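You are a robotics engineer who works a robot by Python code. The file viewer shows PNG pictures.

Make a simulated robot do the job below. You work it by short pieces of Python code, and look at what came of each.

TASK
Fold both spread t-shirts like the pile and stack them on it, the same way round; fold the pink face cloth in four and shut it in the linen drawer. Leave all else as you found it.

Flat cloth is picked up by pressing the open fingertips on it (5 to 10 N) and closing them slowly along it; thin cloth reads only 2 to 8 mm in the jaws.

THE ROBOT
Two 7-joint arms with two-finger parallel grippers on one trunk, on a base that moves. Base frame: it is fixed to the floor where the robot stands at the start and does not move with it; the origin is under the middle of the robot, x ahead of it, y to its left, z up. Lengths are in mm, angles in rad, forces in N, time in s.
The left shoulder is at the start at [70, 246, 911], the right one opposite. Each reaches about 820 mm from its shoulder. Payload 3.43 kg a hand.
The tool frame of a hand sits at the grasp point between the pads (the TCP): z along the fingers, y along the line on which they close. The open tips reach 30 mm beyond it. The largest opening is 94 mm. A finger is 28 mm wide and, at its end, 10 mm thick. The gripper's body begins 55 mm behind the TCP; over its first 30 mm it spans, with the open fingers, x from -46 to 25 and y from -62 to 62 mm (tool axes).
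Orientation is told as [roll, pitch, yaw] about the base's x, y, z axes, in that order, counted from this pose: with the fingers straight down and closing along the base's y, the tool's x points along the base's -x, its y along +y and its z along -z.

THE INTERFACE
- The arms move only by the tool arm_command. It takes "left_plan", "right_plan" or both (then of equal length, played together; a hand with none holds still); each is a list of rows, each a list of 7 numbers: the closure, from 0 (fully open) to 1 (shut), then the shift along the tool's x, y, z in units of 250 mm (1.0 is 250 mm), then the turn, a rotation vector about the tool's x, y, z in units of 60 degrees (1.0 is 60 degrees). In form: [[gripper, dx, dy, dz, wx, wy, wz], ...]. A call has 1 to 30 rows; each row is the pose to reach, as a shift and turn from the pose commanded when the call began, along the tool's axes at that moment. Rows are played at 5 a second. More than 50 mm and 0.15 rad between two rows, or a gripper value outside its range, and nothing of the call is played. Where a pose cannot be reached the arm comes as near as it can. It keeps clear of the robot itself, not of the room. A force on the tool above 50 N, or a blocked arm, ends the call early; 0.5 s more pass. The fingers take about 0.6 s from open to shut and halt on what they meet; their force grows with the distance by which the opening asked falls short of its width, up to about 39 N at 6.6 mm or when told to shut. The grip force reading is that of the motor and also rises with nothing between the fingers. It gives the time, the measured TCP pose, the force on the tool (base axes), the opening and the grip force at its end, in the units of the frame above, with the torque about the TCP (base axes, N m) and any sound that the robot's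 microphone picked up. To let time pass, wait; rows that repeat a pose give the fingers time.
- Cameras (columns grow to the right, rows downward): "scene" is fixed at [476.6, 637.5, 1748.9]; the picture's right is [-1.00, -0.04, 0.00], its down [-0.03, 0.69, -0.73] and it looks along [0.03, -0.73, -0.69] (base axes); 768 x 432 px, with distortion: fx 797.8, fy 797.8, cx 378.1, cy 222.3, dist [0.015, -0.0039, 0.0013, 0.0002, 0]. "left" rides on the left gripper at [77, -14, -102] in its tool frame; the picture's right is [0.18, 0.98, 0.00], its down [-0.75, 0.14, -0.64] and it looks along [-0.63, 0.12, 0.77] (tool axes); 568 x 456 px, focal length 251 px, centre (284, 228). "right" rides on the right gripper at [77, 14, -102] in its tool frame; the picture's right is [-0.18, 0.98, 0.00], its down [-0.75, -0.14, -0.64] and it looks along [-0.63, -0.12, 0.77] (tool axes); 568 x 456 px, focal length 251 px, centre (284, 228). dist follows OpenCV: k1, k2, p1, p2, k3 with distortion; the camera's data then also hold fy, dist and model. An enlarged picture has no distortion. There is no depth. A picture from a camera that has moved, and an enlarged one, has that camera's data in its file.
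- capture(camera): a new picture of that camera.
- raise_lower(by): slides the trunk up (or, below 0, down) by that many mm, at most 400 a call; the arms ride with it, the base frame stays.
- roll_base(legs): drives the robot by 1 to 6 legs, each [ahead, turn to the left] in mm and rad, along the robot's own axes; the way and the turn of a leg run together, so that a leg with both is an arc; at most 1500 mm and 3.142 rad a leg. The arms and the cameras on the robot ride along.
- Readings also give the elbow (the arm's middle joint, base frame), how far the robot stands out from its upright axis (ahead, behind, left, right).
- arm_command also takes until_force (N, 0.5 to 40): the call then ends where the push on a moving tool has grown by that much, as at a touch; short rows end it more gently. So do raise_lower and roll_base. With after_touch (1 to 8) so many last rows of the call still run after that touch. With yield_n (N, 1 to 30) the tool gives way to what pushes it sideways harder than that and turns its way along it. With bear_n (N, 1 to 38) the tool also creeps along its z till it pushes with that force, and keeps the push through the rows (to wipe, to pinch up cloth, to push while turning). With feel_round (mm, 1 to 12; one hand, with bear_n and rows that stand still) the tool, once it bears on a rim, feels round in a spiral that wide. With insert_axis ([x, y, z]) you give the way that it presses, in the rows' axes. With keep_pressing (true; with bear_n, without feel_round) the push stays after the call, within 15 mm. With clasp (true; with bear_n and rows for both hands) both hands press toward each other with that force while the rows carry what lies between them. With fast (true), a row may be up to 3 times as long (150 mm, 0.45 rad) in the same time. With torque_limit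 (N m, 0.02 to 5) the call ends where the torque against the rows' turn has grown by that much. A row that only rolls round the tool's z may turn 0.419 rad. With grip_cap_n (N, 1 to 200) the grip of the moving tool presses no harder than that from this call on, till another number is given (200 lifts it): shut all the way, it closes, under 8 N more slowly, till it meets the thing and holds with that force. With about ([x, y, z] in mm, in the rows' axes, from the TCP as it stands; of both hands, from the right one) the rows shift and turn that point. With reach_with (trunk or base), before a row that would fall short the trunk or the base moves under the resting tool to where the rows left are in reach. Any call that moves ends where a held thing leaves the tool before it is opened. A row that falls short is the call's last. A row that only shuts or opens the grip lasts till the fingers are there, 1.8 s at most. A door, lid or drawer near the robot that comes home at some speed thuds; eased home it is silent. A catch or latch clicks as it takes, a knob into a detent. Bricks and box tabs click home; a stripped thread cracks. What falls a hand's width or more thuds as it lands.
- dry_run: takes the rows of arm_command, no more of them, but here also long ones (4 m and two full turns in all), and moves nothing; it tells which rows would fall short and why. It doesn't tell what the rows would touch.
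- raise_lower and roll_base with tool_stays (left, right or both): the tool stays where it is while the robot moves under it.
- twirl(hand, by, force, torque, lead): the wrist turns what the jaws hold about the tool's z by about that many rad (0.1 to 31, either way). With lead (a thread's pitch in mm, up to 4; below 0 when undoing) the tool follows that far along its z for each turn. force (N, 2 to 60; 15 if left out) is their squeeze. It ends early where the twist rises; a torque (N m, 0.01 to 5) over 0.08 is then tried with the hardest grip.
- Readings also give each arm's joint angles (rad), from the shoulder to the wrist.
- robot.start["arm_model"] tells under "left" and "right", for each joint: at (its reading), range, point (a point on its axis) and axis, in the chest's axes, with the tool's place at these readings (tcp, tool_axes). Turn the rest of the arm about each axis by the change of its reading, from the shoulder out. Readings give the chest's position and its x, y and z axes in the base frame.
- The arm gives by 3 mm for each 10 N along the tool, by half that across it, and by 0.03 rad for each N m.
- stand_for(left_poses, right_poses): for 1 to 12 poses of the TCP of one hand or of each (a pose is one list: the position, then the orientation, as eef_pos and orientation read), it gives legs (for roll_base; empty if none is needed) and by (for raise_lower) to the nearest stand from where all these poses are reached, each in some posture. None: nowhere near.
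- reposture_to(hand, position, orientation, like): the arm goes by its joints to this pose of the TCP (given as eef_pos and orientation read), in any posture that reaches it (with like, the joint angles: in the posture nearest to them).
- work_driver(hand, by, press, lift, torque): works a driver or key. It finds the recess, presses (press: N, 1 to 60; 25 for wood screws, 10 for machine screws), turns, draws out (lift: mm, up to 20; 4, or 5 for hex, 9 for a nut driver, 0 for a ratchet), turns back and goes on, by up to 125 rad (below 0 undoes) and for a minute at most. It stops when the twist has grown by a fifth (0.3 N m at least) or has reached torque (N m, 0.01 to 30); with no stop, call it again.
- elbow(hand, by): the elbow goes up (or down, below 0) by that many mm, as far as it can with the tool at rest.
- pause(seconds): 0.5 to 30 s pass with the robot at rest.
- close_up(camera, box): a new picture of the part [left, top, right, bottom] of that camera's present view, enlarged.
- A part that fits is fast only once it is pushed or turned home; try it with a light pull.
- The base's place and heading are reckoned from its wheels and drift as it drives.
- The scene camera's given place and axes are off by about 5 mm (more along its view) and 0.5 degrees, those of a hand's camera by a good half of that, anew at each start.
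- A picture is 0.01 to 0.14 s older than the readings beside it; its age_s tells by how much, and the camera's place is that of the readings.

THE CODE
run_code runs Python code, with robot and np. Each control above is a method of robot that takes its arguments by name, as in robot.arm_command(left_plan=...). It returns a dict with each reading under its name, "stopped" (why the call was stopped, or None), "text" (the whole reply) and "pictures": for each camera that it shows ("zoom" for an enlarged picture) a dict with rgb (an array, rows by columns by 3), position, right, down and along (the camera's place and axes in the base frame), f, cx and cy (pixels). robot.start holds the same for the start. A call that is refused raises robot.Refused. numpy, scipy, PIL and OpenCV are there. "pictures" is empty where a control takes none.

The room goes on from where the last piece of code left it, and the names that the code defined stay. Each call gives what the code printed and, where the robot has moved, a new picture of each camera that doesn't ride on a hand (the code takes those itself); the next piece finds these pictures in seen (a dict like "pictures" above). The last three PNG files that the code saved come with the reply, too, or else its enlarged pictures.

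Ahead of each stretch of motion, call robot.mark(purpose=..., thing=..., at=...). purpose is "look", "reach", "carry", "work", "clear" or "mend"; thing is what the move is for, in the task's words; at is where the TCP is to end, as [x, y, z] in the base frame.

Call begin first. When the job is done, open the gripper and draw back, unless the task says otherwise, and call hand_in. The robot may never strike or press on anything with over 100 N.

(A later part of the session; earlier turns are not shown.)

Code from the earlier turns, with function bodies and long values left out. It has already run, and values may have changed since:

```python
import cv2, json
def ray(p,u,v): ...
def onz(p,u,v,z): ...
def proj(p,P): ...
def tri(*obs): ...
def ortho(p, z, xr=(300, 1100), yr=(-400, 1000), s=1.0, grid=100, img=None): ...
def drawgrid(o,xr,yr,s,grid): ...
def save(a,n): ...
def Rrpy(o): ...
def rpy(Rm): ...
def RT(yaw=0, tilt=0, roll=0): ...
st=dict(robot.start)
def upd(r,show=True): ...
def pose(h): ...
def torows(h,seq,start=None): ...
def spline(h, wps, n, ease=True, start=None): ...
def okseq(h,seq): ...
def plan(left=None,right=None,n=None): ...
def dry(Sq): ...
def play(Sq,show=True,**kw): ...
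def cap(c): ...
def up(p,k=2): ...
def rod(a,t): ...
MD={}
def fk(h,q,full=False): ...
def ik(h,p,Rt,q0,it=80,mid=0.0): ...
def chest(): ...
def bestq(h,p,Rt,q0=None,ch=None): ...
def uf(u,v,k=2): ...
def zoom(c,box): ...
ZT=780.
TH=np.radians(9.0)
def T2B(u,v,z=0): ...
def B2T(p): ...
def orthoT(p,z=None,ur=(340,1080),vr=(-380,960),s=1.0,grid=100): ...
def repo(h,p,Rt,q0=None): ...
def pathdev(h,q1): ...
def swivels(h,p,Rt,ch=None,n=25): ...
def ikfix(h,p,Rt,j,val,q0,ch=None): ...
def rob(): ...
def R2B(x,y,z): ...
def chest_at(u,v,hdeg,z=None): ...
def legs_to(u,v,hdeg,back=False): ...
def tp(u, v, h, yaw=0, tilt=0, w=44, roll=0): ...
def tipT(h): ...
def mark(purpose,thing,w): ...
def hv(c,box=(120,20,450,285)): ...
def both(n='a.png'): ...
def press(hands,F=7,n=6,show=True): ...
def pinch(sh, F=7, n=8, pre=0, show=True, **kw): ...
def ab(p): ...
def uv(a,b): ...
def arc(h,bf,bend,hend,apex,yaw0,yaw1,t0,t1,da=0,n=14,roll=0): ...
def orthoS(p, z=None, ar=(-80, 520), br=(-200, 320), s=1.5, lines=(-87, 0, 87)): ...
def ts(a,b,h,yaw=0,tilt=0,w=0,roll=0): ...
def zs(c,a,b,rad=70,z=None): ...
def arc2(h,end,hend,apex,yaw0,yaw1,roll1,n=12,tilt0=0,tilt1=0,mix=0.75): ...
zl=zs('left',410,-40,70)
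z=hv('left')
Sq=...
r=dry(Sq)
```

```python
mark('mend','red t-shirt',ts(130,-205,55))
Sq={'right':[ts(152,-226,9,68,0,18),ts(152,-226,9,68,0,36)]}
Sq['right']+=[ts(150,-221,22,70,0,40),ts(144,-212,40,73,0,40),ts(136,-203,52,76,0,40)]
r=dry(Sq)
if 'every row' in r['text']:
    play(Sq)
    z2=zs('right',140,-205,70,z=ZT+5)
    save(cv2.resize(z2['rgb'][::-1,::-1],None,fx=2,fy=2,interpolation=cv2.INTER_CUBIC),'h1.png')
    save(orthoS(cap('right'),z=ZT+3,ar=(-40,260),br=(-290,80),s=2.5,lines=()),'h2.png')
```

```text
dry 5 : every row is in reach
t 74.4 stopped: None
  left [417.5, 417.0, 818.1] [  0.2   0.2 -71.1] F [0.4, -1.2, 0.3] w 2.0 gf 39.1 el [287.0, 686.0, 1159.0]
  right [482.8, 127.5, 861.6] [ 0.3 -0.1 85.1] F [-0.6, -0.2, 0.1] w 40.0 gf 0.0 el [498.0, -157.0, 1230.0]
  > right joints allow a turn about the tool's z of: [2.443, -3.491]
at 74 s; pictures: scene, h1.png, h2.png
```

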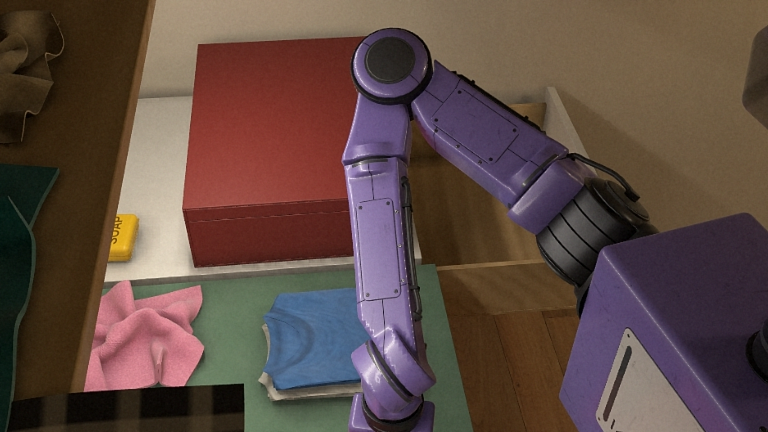

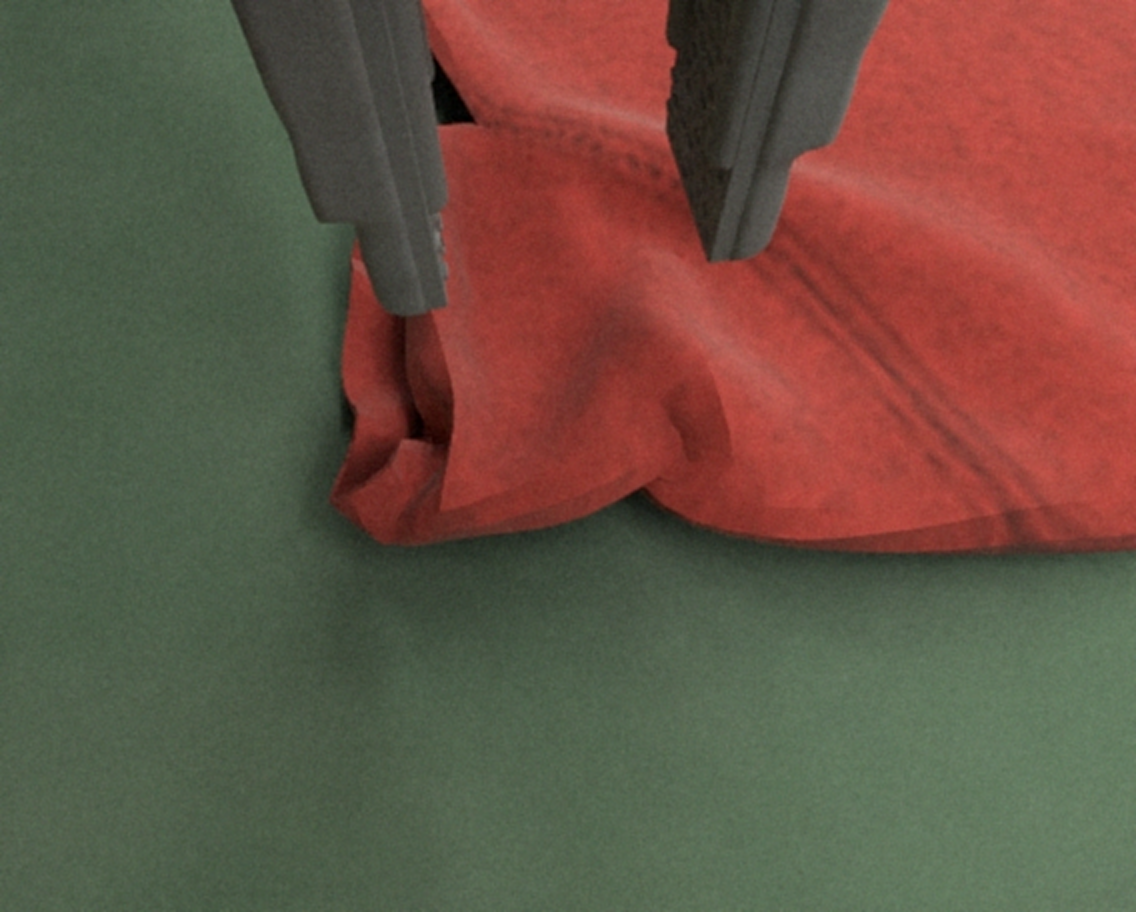

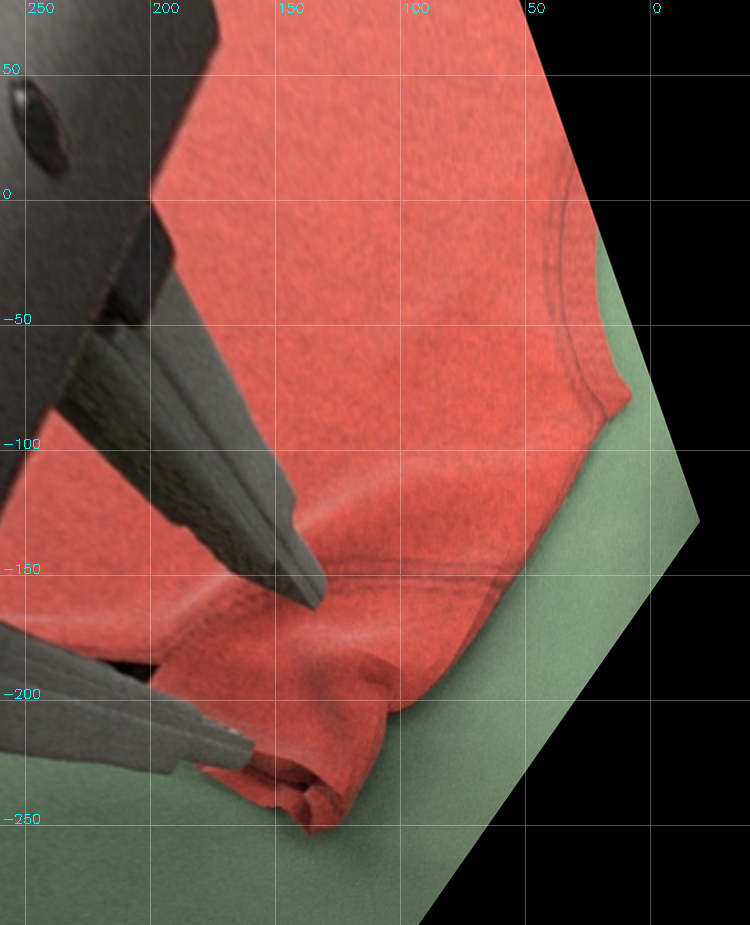

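```python
w=[ts(135,-226,30,72,-8,34),ts(135,-237,12,70,-11,34)]
Sq=plan(right=w,n=3); r=dry(Sq); assert 'every row' in r['text']
mark('mend','red t-shirt',w[-1]); play(Sq,show=False)
pinch({'right':-8},pre=6,n=6)
z=hv('right'); save(z['rgb'][::-1,::-1],'h1.png')
print(ab(tipT('left')),ab(tipT('right')))
def arc3(h,bf,r_up,bend,hend,a1,yaw0,yaw1,roll1,n=14,tilt0=0,tilt1=0):
    # quarter ellipses about the fold line bf: up to height r_up over it, down to bend
    a0,b0=ab(tipT(h)); h0=tipT(h)[2]-14*abs(np.sin(np.radians(tilt0))); out=[]
    for k in range(1,n+1):
        s=k/n; s=0.6*s+0.4*(3*s*s-2*s**3); ph=np.pi*s
        if s<=0.5: b=bf+(b0-bf)*np.cos(ph); hh=h0+(r_up-h0)*np.sin(ph)
        else: b=bf-(bend-bf)*np.cos(ph); hh=hend+(r_up-hend)*np.sin(ph)**1.3 if s<1 else hend
        out.append(ts(a0+(a1-a0)*min(1,2*s),b,hh,yaw0+(yaw1-yaw0)*s,tilt0+(tilt1-tilt0)*min(1,2*s),0,roll1*s))
    return out
Sq={'left':arc3('left',-105,50,-52,9,432,-80,-80,-28),'right':arc3('right',-109,126,18,12,124,70,128,20,tilt0=-11)}
r=dry(Sq); print([okseq(h,s) for h,s in Sq.items()])
```

```text
dry 3 : every row is in reach
t 78.5 stopped: None
  left [416.8, 417.2, 818.2] [  0.3   0.1 -71.1] F [0.1, -0.8, 0.4] w 2.2 gf 38.7 el [287.0, 686.0, 1159.0]
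  right [456.7, 118.2, 814.1] [-0.1 11.  78.9] F [-4.3, 0.4, 6.8] w 5.1 gf 7.1 el [540.0, -79.0, 1230.0]
  > right joints allow a turn about the tool's z of: [2.094, -3.84]
[array([467.7,  39.9,   4.7])]
[ 430.76024 -168.59624] [ 130.48704 -233.10208]
dry 14 : every row is in reach
[True, True]
at 79 s; pictures: scene, h1.png
```

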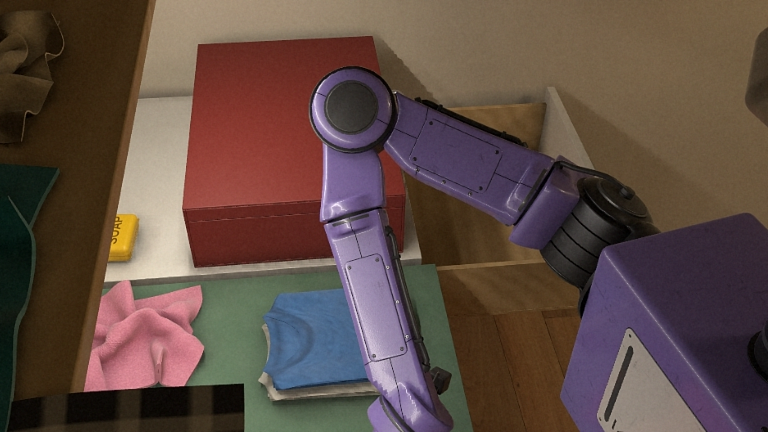

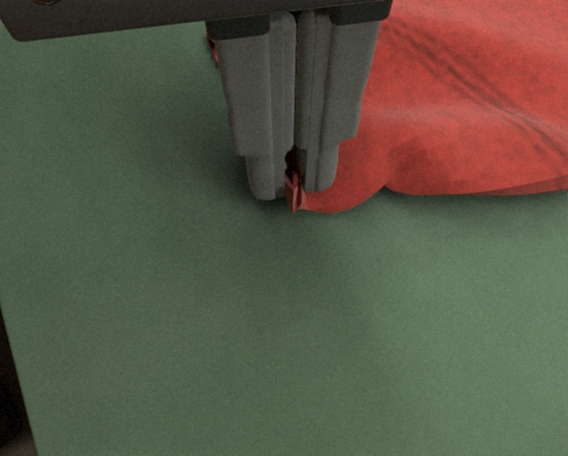

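```python
full=Sq
mark('work','red t-shirt',full['right'][-1])
play({h:s[:7] for h,s in full.items()},show=False)
top=np.hstack([up(cap('left'),1),up(cap('right'),1)])
play({h:s[7:] for h,s in full.items()})
save(np.vstack([top,np.hstack([up(cap('left'),1),up(cap('right'),1)])]),'h1.png')
save(np.vstack([orthoS(cap('left'),z=ZT+6,br=(-200,150),lines=(-105,-18,69)),orthoS(cap('right'),z=ZT+6,br=(-200,150),lines=(-109,-22,65))]),'h2.png')
```

```text
t 82.7 stopped: None
  left [540.1, 462.6, 819.7] [-28.1   0.  -70.7] F [0.5, 0.1, -0.9] w 2.0 gf 39.2 el [342.0, 617.0, 1120.0]
  right [701.8, 197.8, 823.6] [ 20.1  -0.4 136.7] F [-0.7, -0.8, 0.6] w 4.9 gf 6.4 el [566.0, 14.0, 1165.0]
  > left joints allow a turn about the tool's z of: [3.316, -4.014]
  > right joints allow a turn about the tool's z of: [4.712, -2.269]
at 83 s; pictures: scene, h1.png, h2.png
```

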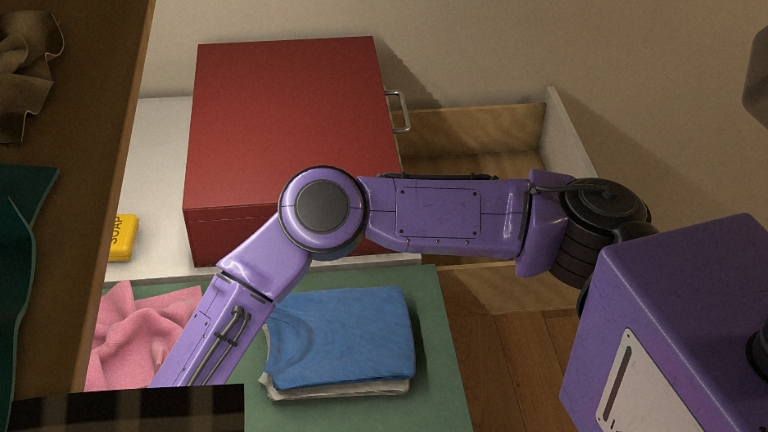

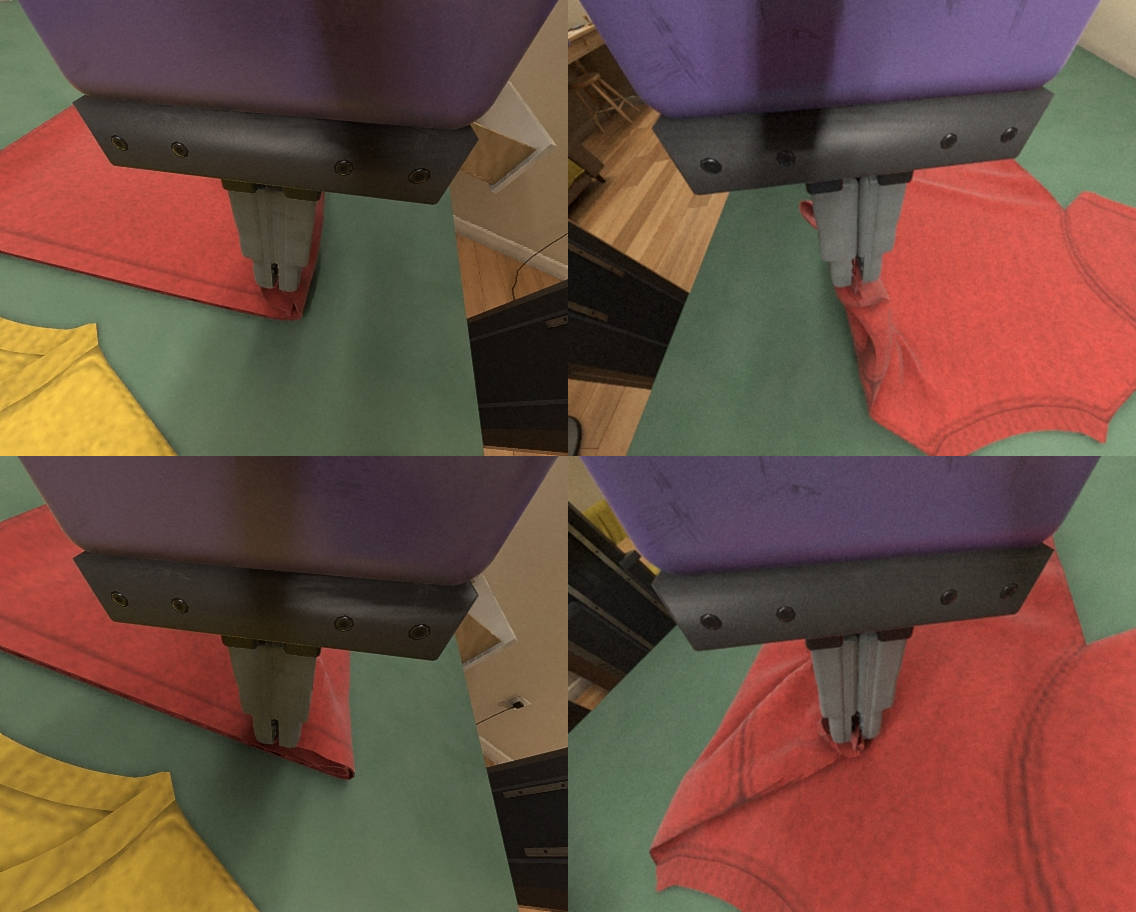

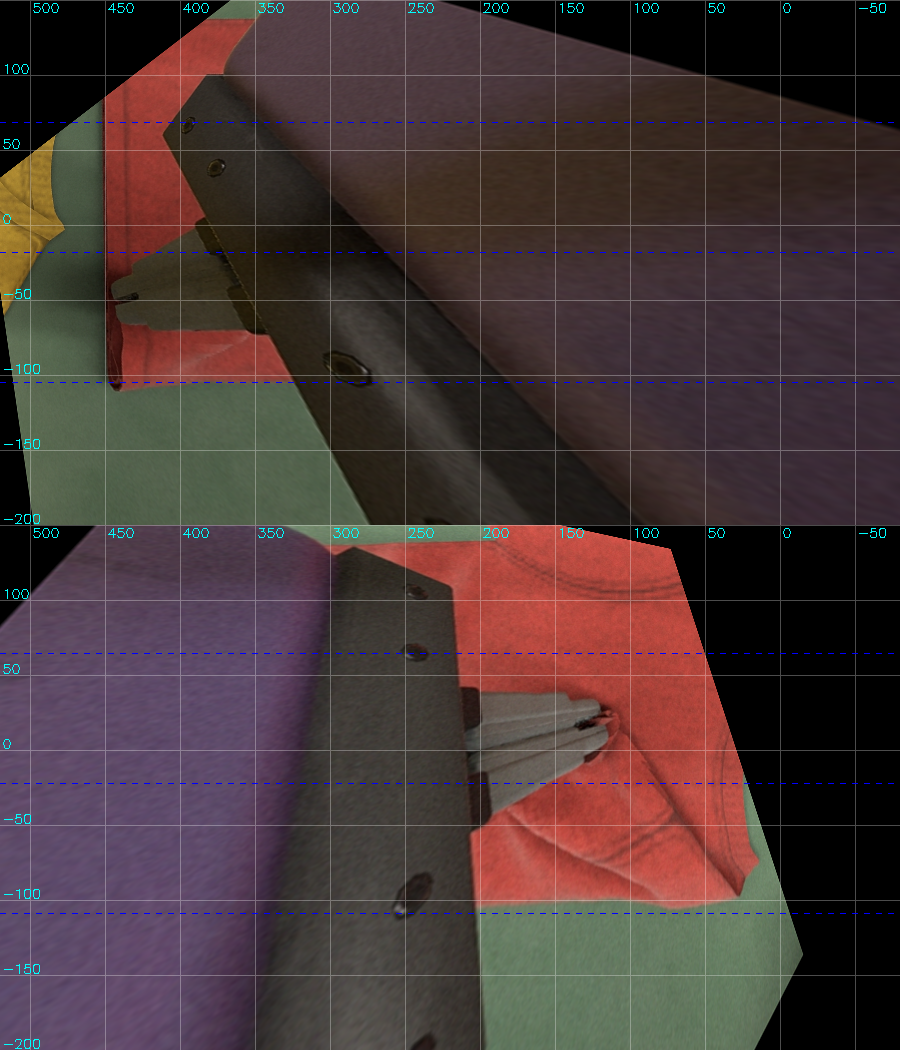

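```python
mark('clear','red t-shirt',ts(430,40,100))
Sq=plan(left=[ts(432,-54,9,-80,0,22,-28),ts(432,-28,13,-80,0,28,-26),ts(432,0,50,-80,0,28,-12),ts(420,30,110,-80,0,28,0)],
        right=[ts(124,17,12,128,0,24,20),ts(126,38,20,128,0,32,16),ts(120,55,60,128,0,36,6),ts(100,60,130,125,0,36,0)],n=9)
r=dry(Sq); assert 'every row' in r['text']
play(Sq,show=False)
Lp,Rp=cap('left'),cap('right')
save(np.vstack([orthoS(Lp,z=ZT+4,br=(-150,280),lines=()),orthoS(Rp,z=ZT+4,br=(-150,280),lines=())]),'h1.png')
mark('reach','red t-shirt',ts(115,150,130))
upd(robot.roll_base(legs=[[90,0]]))
Lp,Rp=cap('left'),cap('right')
save(np.vstack([orthoS(Lp,z=ZT+2,br=(-150,280),lines=()),orthoS(Rp,z=ZT+2,br=(-150,280),lines=())]),'h2.png')
```

```text
dry 9 : every row is in reach
t 87.3 stopped: None
  left [689.5, 504.7, 920.4] [  0.    0.  -71.2] F [-0.1, 0.2, -0.4] w 28.1 gf 0.1 el [410.0, 670.0, 1192.0]
  right [823.8, 213.2, 940.9] [ -0.2   0.2 134.1] F [0.2, -0.6, 0.7] w 35.0 gf 0.0 el [626.0, -39.0, 1226.0]
at 87 s; pictures: scene, h1.png, h2.png
```

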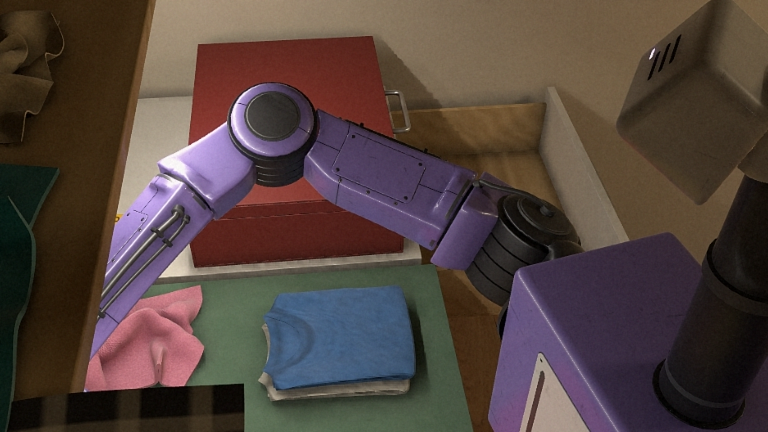

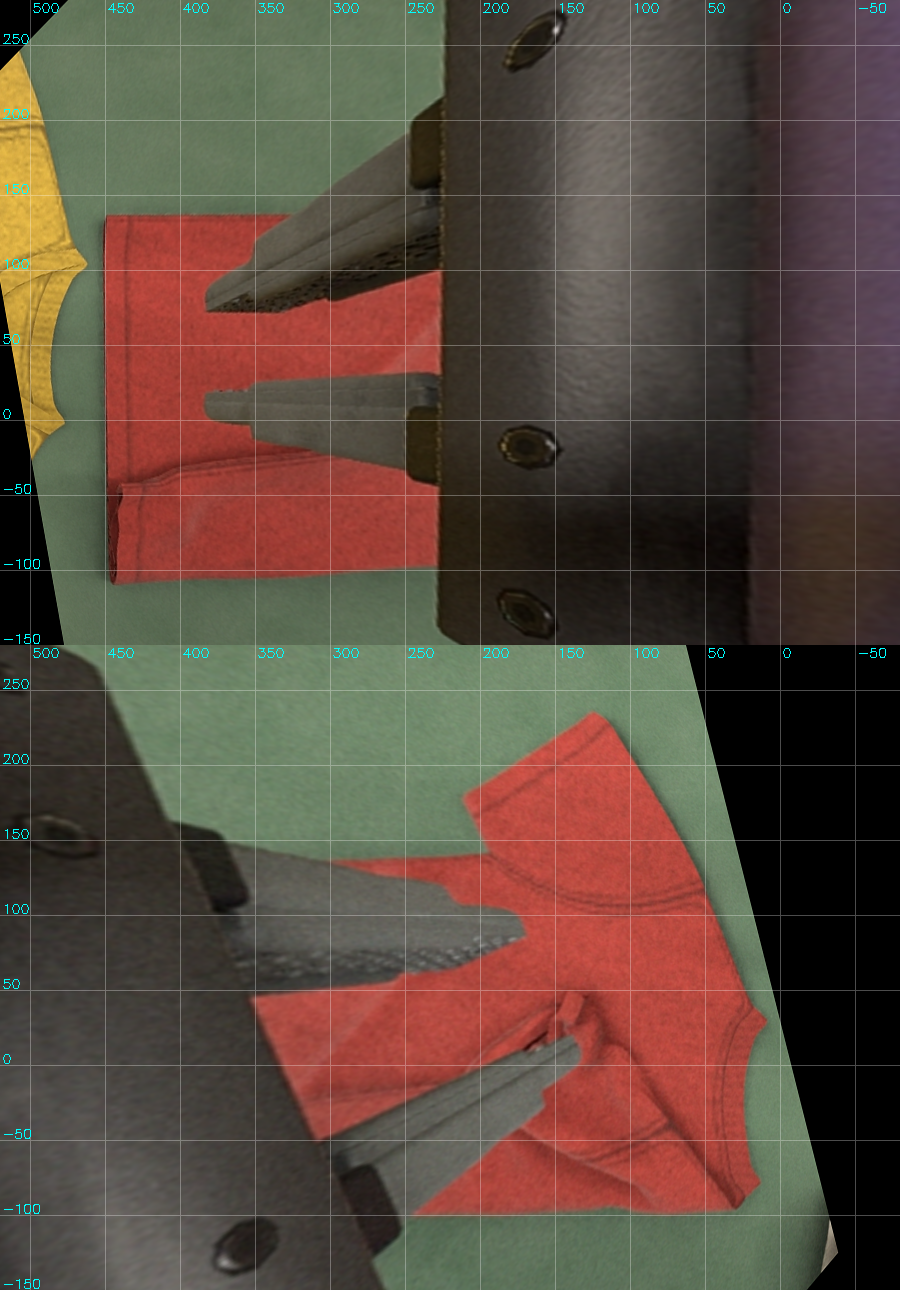

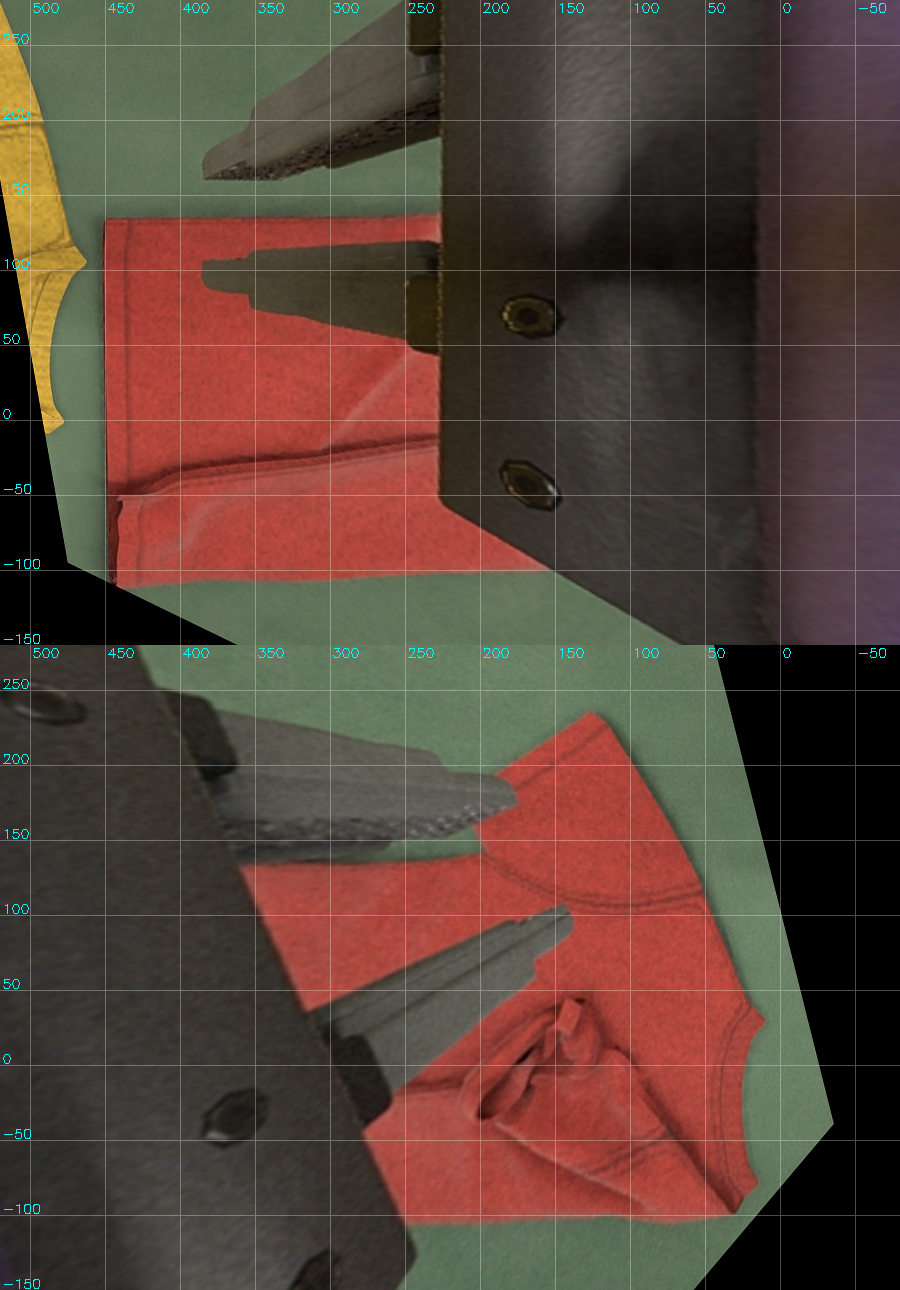

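```python
wl=[ts(433,115,35,-79.6,0,28),ts(434,115,7,-79.6,0,28)]; wr=[ts(114,200,45,131,0,38),ts(115.5,208.5,8,133,0,38)]
Sq=plan(left=wl,right=wr,n=5); r=dry(Sq); assert 'every row' in r['text']
mark('reach','red t-shirt',wr[-1]); play(Sq,show=False)
both('h1.png')
mark('work','red t-shirt',wr[-1])
pinch({'left':-11,'right':15},pre=5,n=7)
both('h2.png')
print(ab(tipT('left')),ab(tipT('right')))
```

```text
dry 5 : every row is in reach
t 91.9 stopped: None
  left [675.0, 511.3, 812.2] [  0.4   0.  -70.7] F [3.5, 0.7, 7.3] w 2.4 gf 39.0 el [414.0, 670.0, 1142.0]
  right [869.5, 235.8, 812.7] [ -0.3   0.  141.9] F [2.1, 2.5, 6.6] w 4.2 gf 9.5 el [648.0, 28.0, 1147.0]
  > left joints allow a turn about the tool's z of: [2.793, -4.014]
  > right joints allow a turn about the tool's z of: [5.061, -1.745]
[array([746.9, 399.4,   2.2]), array([895.8,  97. ,   2.7])]
[433.83524 106.22904] [109.5926  198.25508]
at 92 s; pictures: scene, h1.png, h2.png
```

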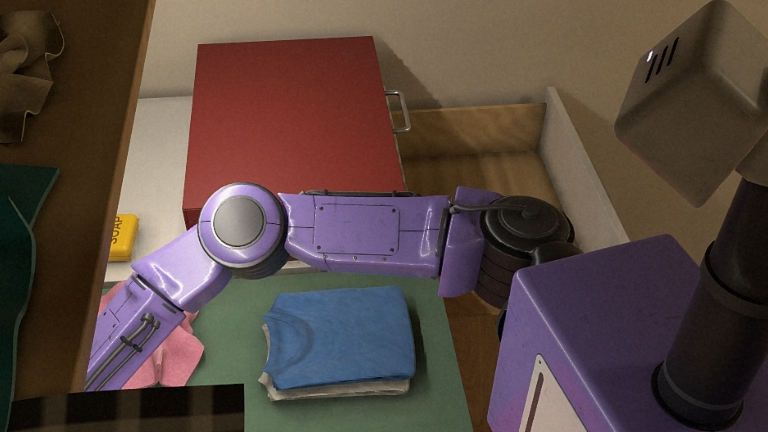

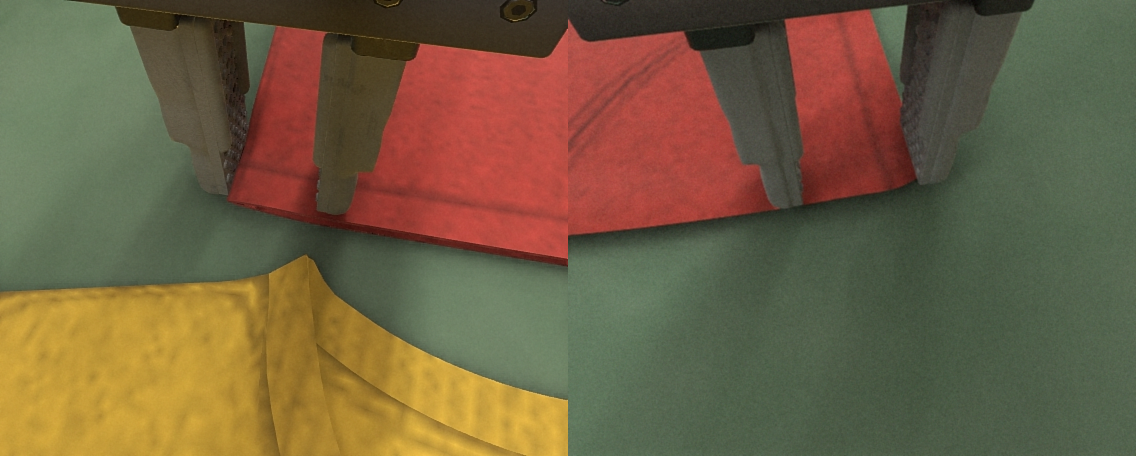

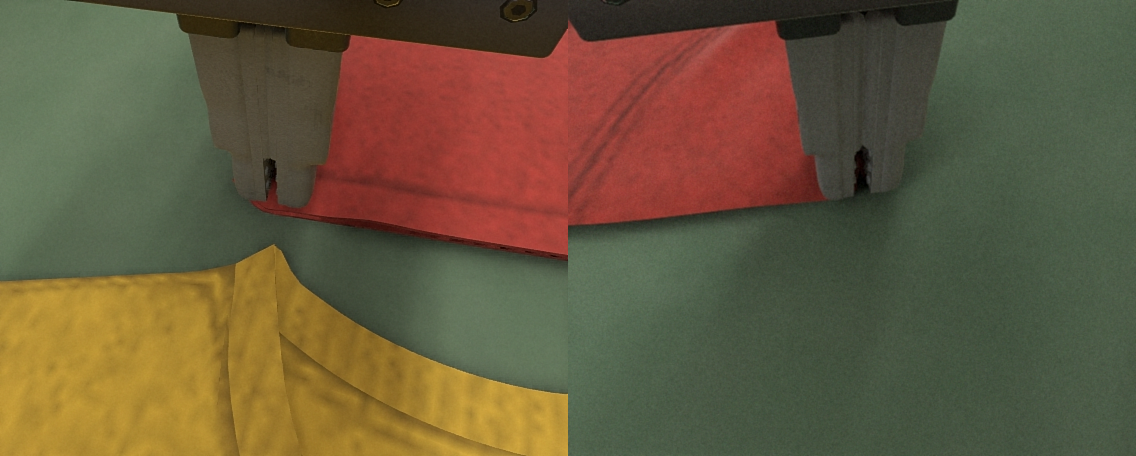

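```python
Sq={'left':arc3('left',64,32,22,9,437,-79.6,-79.6,28),'right':arc3('right',71,112,-48,17,108,133,70,-22)}
r=dry(Sq); print([okseq(h,s) for h,s in Sq.items()]); assert 'every row' in r['text']
mark('work','red t-shirt',Sq['right'][-1])
play(Sq)
save(np.hstack([up(cap('left'),1),up(cap('right'),1)]),'h1.png')
save(np.vstack([orthoS(cap('left'),z=ZT+6,br=(-200,150),lines=(-109,-25,66)),orthoS(cap('right'),z=ZT+6,br=(-200,150),lines=(-102,-22,72))]),'h2.png')
```

```text
dry 14 : every row is in reach
[True, True]
t 95.3 stopped: None
  left [581.0, 481.2, 818.3] [ 27.4  -0.3 -70.5] F [-1.7, -0.1, 1.3] w 2.4 gf 40.0 el [383.0, 705.0, 1177.0]
  right [627.0, 152.5, 826.3] [-22.    0.2  79.3] F [-0.8, 0.0, -0.5] w 4.1 gf 8.5 el [608.0, -88.0, 1215.0]
  > left joints allow a turn about the tool's z of: [4.189, -2.618]
  > right joints allow a turn about the tool's z of: [1.92, -5.061]
at 95 s; pictures: scene, h1.png, h2.png
```

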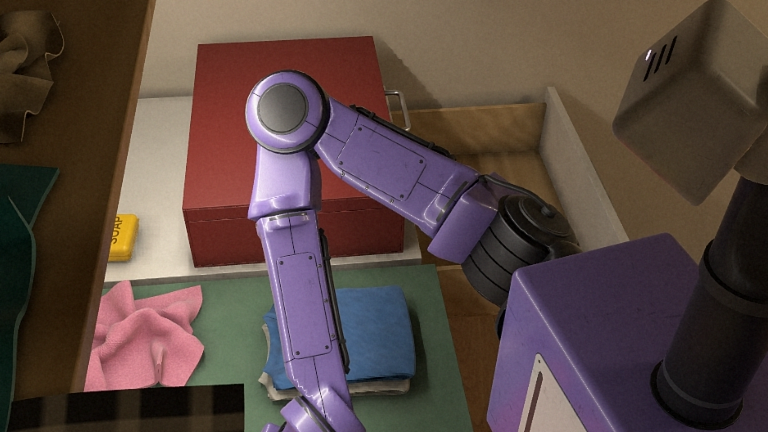

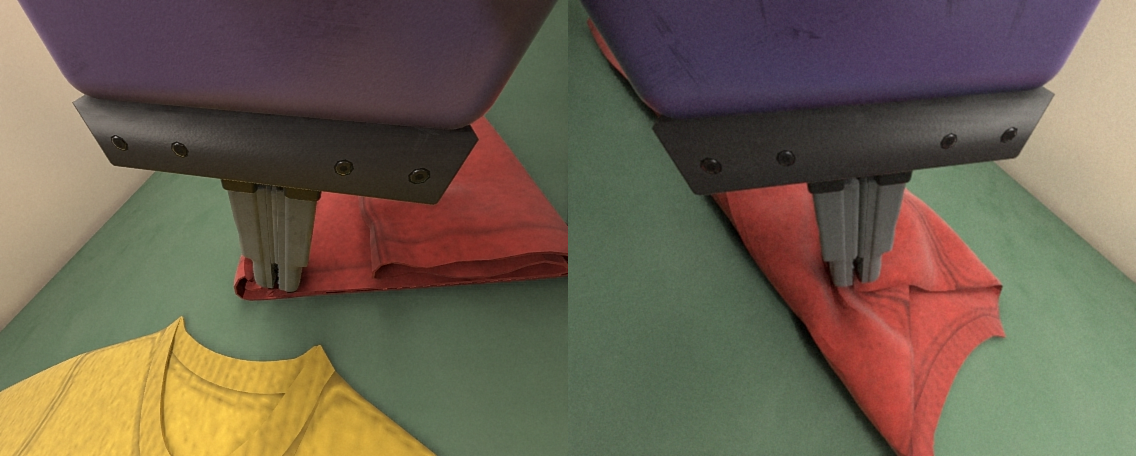

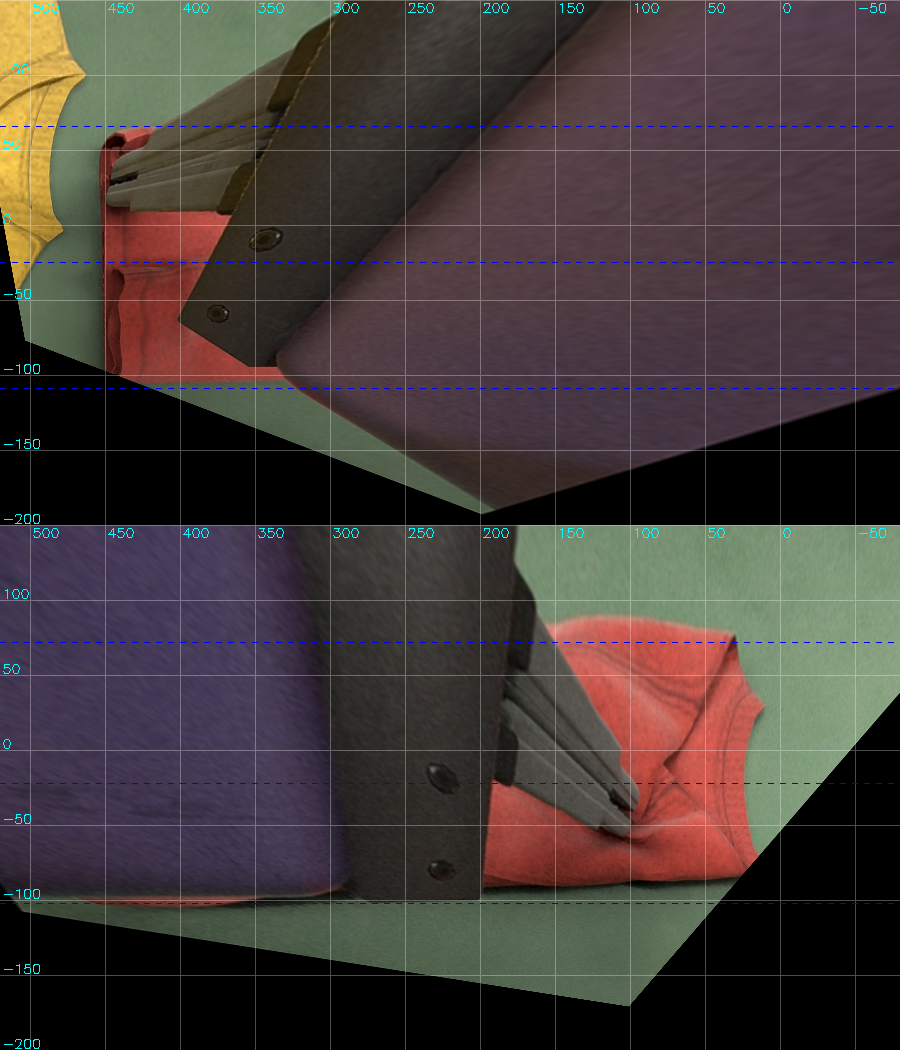

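```python
mark('clear','red t-shirt',ts(430,-15,120))
Sq=plan(left=[ts(437,24,9,-79.6,0,22,28),ts(437,2,14,-79.6,0,28,26),ts(436,-12,50,-79.6,0,34,12),ts(425,-18,130,-79.6,0,44,0)],
        right=[ts(108,-48,19,70,0,24,-22),ts(108,-62,32,70,0,32,-16),ts(100,-60,75,80,0,36,-6),ts(80,-20,160,100,0,44,0)],n=9)
r=dry(Sq); assert 'every row' in r['text']
play(Sq,show=False)
Lp,Rp=cap('left'),cap('right')
save(np.vstack([orthoS(Lp,z=ZT+6,br=(-150,130),lines=()),orthoS(Rp,z=ZT+6,br=(-150,130),lines=())]),'h1.png')
z2=zs('right',140,-15,110); save(cv2.resize(z2['rgb'][::-1,::-1],None,fx=2,fy=2,interpolation=cv2.INTER_CUBIC),'h2.png')
z3=zs('left',370,-15,100); save(cv2.resize(z3['rgb'][::-1,::-1],None,fx=2,fy=2,interpolation=cv2.INTER_CUBIC),'h3.png')
```

```text
dry 9 : every row is in reach
at 98 s; pictures: scene, h1.png, h2.png, h3.png
```

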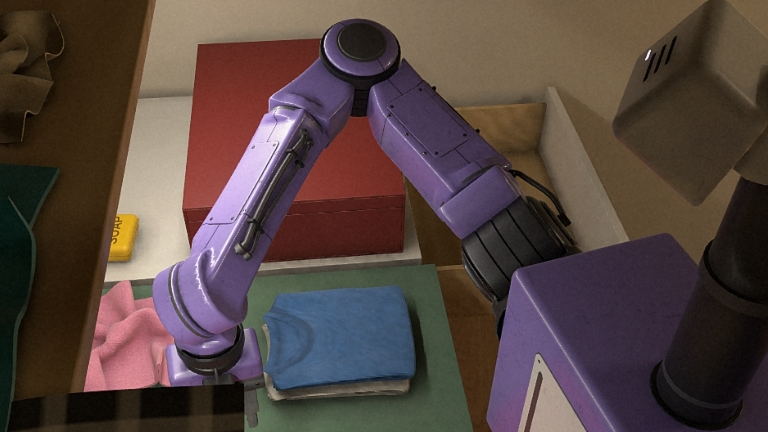

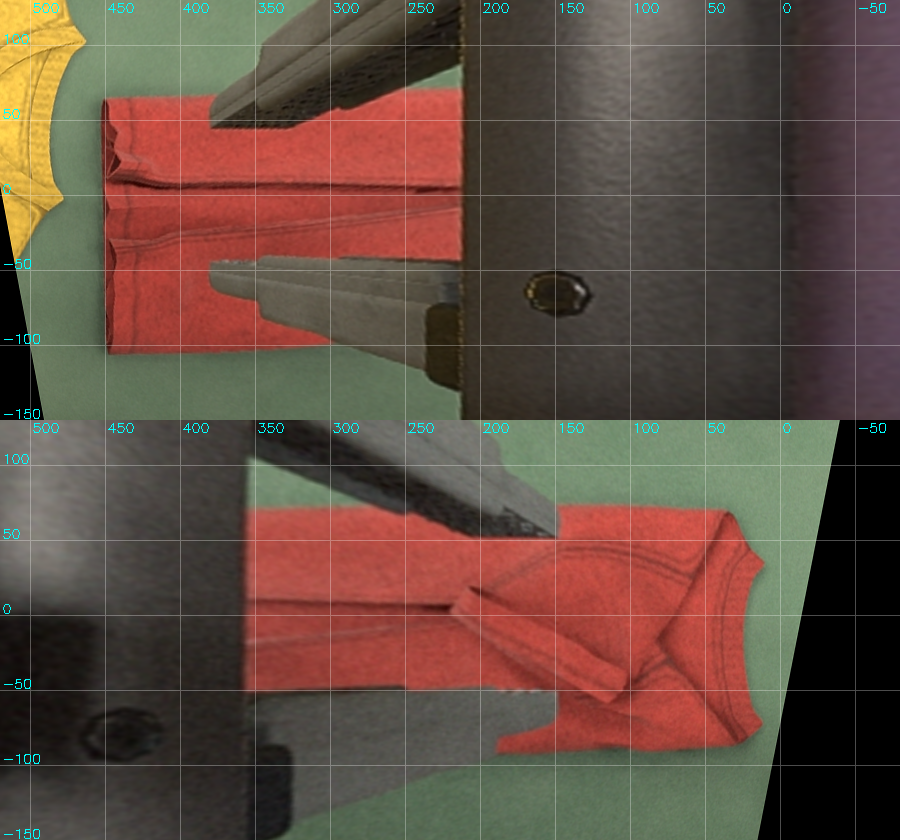

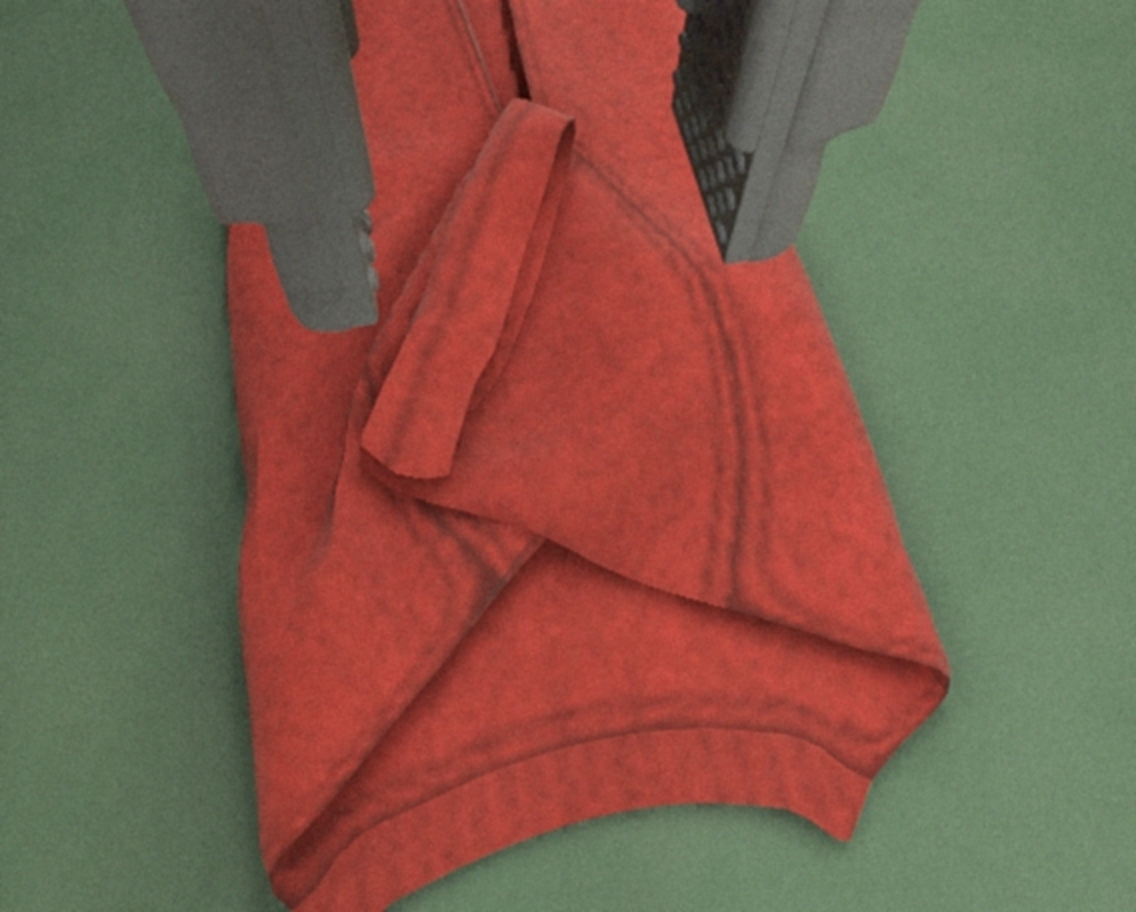

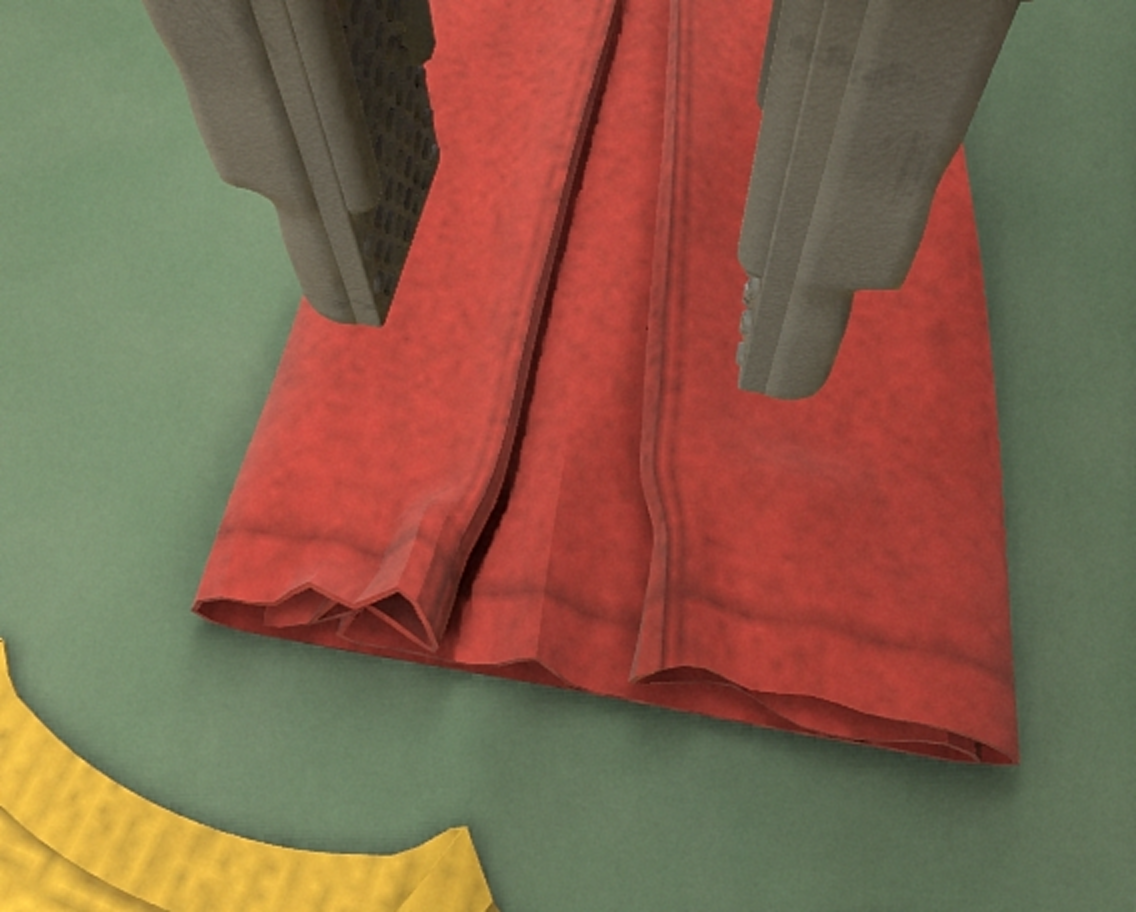

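```python
def reach(h,p,Rt,ch):
    c,A=ch; w=np.array(p)-190*Rt[:,2]; sh=c+A@np.array([70,246 if h=='left' else -246,0]); return np.linalg.norm(w-sh)
def halfarc(a0,af,a1,b0,b1,h0,hup,h1,yaw,tilt,roll1,n=20):
    out=[]
    for k in range(1,n+1):
        s=k/n; s=0.65*s+0.35*(3*s*s-2*s**3); ph=np.pi*s
        if s<=0.5: a=af+(a0-af)*np.cos(ph); hh=h0+(hup-h0)*np.sin(ph)
        else: a=af-(a1-af)*np.cos(ph); hh=h1+(hup-h1)*abs(np.sin(ph))**1.2
        out.append(ts(a,b0+(b1-b0)*s,hh,yaw,tilt,0,roll1*s))
    return out
fl=[ts(45,-69,3,10.4,9)]+halfarc(60,240,410,-69,-80,3,160,16,10.4,9,-25)
fr=[ts(50,53,3,190.4,9)]+halfarc(63,240,408,53,42,3,160,16,190.4,9,25)
o,hd=rob(); ot=B2T(o); print(ot,np.degrees(hd-TH))
for fw,dh in((0,0),(40,0),(60,0),(40,6),(60,6)):
    ch=chest_at(ot[0]+fw*np.cos(hd-TH),ot[1]+fw*np.sin(hd-TH),np.degrees(hd-TH)+dh)
    dl=[reach('left',p,Rt,ch) for p,Rt,g in fl]; dr=[reach('right',p,Rt,ch) for p,Rt,g in fr]
    print(fw,dh,'left',round(min(dl)),round(max(dl)),'right',round(min(dr)),round(max(dr)))
print(max(np.linalg.norm(fk('left',[0,0,0,q4,0,0,0],True)[2][5]-[70,246,0]) for q4 in np.linspace(0.035,1,20)), np.linalg.norm(fk('left',[0,0,0,2.513,0,0,0],True)[2][5]-[70,246,0]))
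```

```text
[235.29205065 210.2811235    0.        ] 12.772396214971282
0 0 left 300 624 right 439 604
40 0 left 267 609 right 399 576
60 0 left 251 603 right 379 562
40 6 left 291 624 right 373 553
60 6 left 275 617 right 354 539
626.6797470208861 253.05876237678658
at 98 s; pictures: none, as the robot has not moved
```

```python
mark('reach','red t-shirt',ts(45,-69,28,10.4,9))
upd(robot.roll_base(legs=[[45,0]]),False)
wl=[ts(230,-65,110,-30,6,36),ts(70,-70,70,5,9,34),ts(46,-69,30,10.4,9,34)]; wr=[ts(55,70,130,150,6,36),ts(50,58,70,185,9,34),ts(50,53,30,190.4,9,34)]
Sq=plan(left=wl,right=wr); r=dry(Sq)
dry({'left':Sq['left'][1::2]+fl[0::1][:21],'right':Sq['right'][1::2]+fr[0::1][:21]})
if 'every row' in r['text']:
    play(Sq)
    both('h1.png')
    save(np.hstack([orthoS(cap('left'),z=ZT+6,ar=(-20,150),br=(-130,110),s=3,lines=()),orthoS(cap('right'),z=ZT+6,ar=(-20,150),br=(-130,110),s=3,lines=())]),'h2.png')
```

```text
dry 13 : left hand would fall short: row 10, 11, 12, 13 (row 10: joint 2 at its end (1 is at the shoulder); short by 4.0 mm and 0.017 rad; no clear posture reaches the last pose from here; it does with the tool turned by [-0.489, -0.175, -0.087] rad about the base axes; with reach_with the robot looks for a place from which the rows are in reach)
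dry 27 : left hand would fall short: row 5, 6, 7, 8, 9, 10, 11, 12 (row 5: joint 2 at its end (1 is at the shoulder); short by 4.0 mm and 0.017 rad; another posture of the arm reaches the last pose; with reach_with the robot looks for a place from which the rows are in reach)
at 100 s; pictures: scene
```

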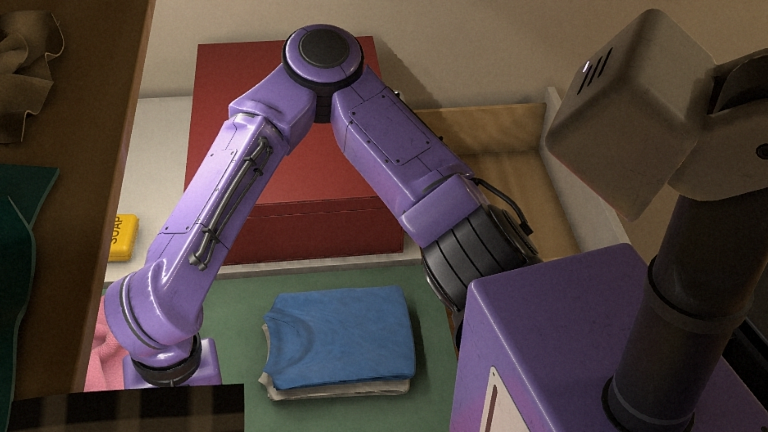

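```python
def feas(h,seq,ch,q0=None):
    c,A=ch; q=np.array(st[h+'_joint angles'] if q0 is None else q0); errs=[]; marg=[]
    lo,hi=MD[h]['rg'].T
    for p,Rt,g in seq:
        q,e,pts=ik(h,A.T@(np.array(p)-c),A.T@Rt,q,it=40,mid=0.1); errs.append(e); marg.append(np.minimum(q-lo,hi-q))
    m=np.min(marg,0)
    return round(max(errs),1),int(np.argmin(m))+1,round(m.min(),2)
o,hd=rob(); ot=B2T(o); print(ot,np.degrees(hd-TH))
for hdg in (0,-5,-10,-15):
    ch=chest_at(ot[0],ot[1],hdg); print('first',hdg,feas('left',wl+fl[:11],ch),feas('right',wr+fr[:11],ch))
for hdg in (5,10,15,20,25):
    ch=chest_at(ot[0],ot[1],hdg); print('second',hdg,feas('left',fl[10:],ch),feas('right',wr+fr[10:],ch))
```

```text
[278.26660226 224.63514432   0.        ] 12.600508876432036
first 0 (np.float64(75.3), 2, np.float64(0.0)) (np.float64(0.0), 2, np.float64(0.55))
first -5 (np.float64(5.2), 2, np.float64(0.0)) (np.float64(0.0), 2, np.float64(0.44))
first -10 (np.float64(0.0), 2, np.float64(0.06)) (np.float64(0.0), 2, np.float64(0.32))
first -15 (np.float64(0.0), 4, np.float64(0.08)) (np.float64(0.0), 2, np.float64(0.21))
second 5 (np.float64(53.7), 4, np.float64(0.0)) (np.float64(23.9), 2, np.float64(0.0))
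second 10 (np.float64(0.0), 4, np.float64(0.0)) (np.float64(0.0), 2, np.float64(0.09))
second 15 (np.float64(0.0), 4, np.float64(0.08)) (np.float64(0.0), 2, np.float64(0.21))
second 20 (np.float64(0.0), 4, np.float64(0.15)) (np.float64(0.0), 2, np.float64(0.32))
second 25 (np.float64(0.0), 4, np.float64(0.22)) (np.float64(0.0), 4, np.float64(0.38))
at 100 s; pictures: none, as the robot has not moved
```

```python
mark('reach','red t-shirt',ts(45,-69,28,10.4,9))
upd(robot.roll_base(legs=[[0,float(np.radians(-26))]],tool_stays='right'),False)
print(B2T(rob()[0]),np.degrees(rob()[1]-TH),ab(tipT('left')),ab(tipT('right')))
wl=[ts(130,-62,100,-25,6,36),ts(60,-70,62,5,9,34),ts(46,-69,30,10.4,9,34)]
Sq=plan(left=wl,right=wr); r=dry(Sq)
dry({'left':Sq['left'][1::2]+fl[:11],'right':Sq['right'][1::2]+fr[:11]})
if 'every row' in r['text']:
    play(Sq)
    both('h1.png')
    save(np.hstack([orthoS(cap('left'),z=ZT+6,ar=(-20,150),br=(-130,110),s=3,lines=()),orthoS(cap('right'),z=ZT+6,ar=(-20,150),br=(-130,110),s=3,lines=())]),'h2.png')
```

```text
[280.8600517  223.11067065   0.        ] -13.640958140559668 [236.38468  20.8948 ] [78.95484 23.49604]
dry 16 : every row is in reach
dry 19 : every row is in reach
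t 108.4 stopped: None
  left [633.6, 86.0, 842.4] [ 0.2 -9.2 19.5] F [-0.3, -0.3, 0.3] w 35.2 gf 0.0 el [574.0, 354.0, 1215.1]
  right [756.2, 133.9, 842.1] [   0.2   -9.1 -160.7] F [-0.3, 0.7, 0.5] w 33.0 gf 0.1 el [567.0, -87.0, 1139.0]
  > left joints allow a turn about the tool's z of: [5.585, 0.0]
  > right joints allow a turn about the tool's z of: [5.934, -1.047]
at 108 s; pictures: scene, h1.png, h2.png
```

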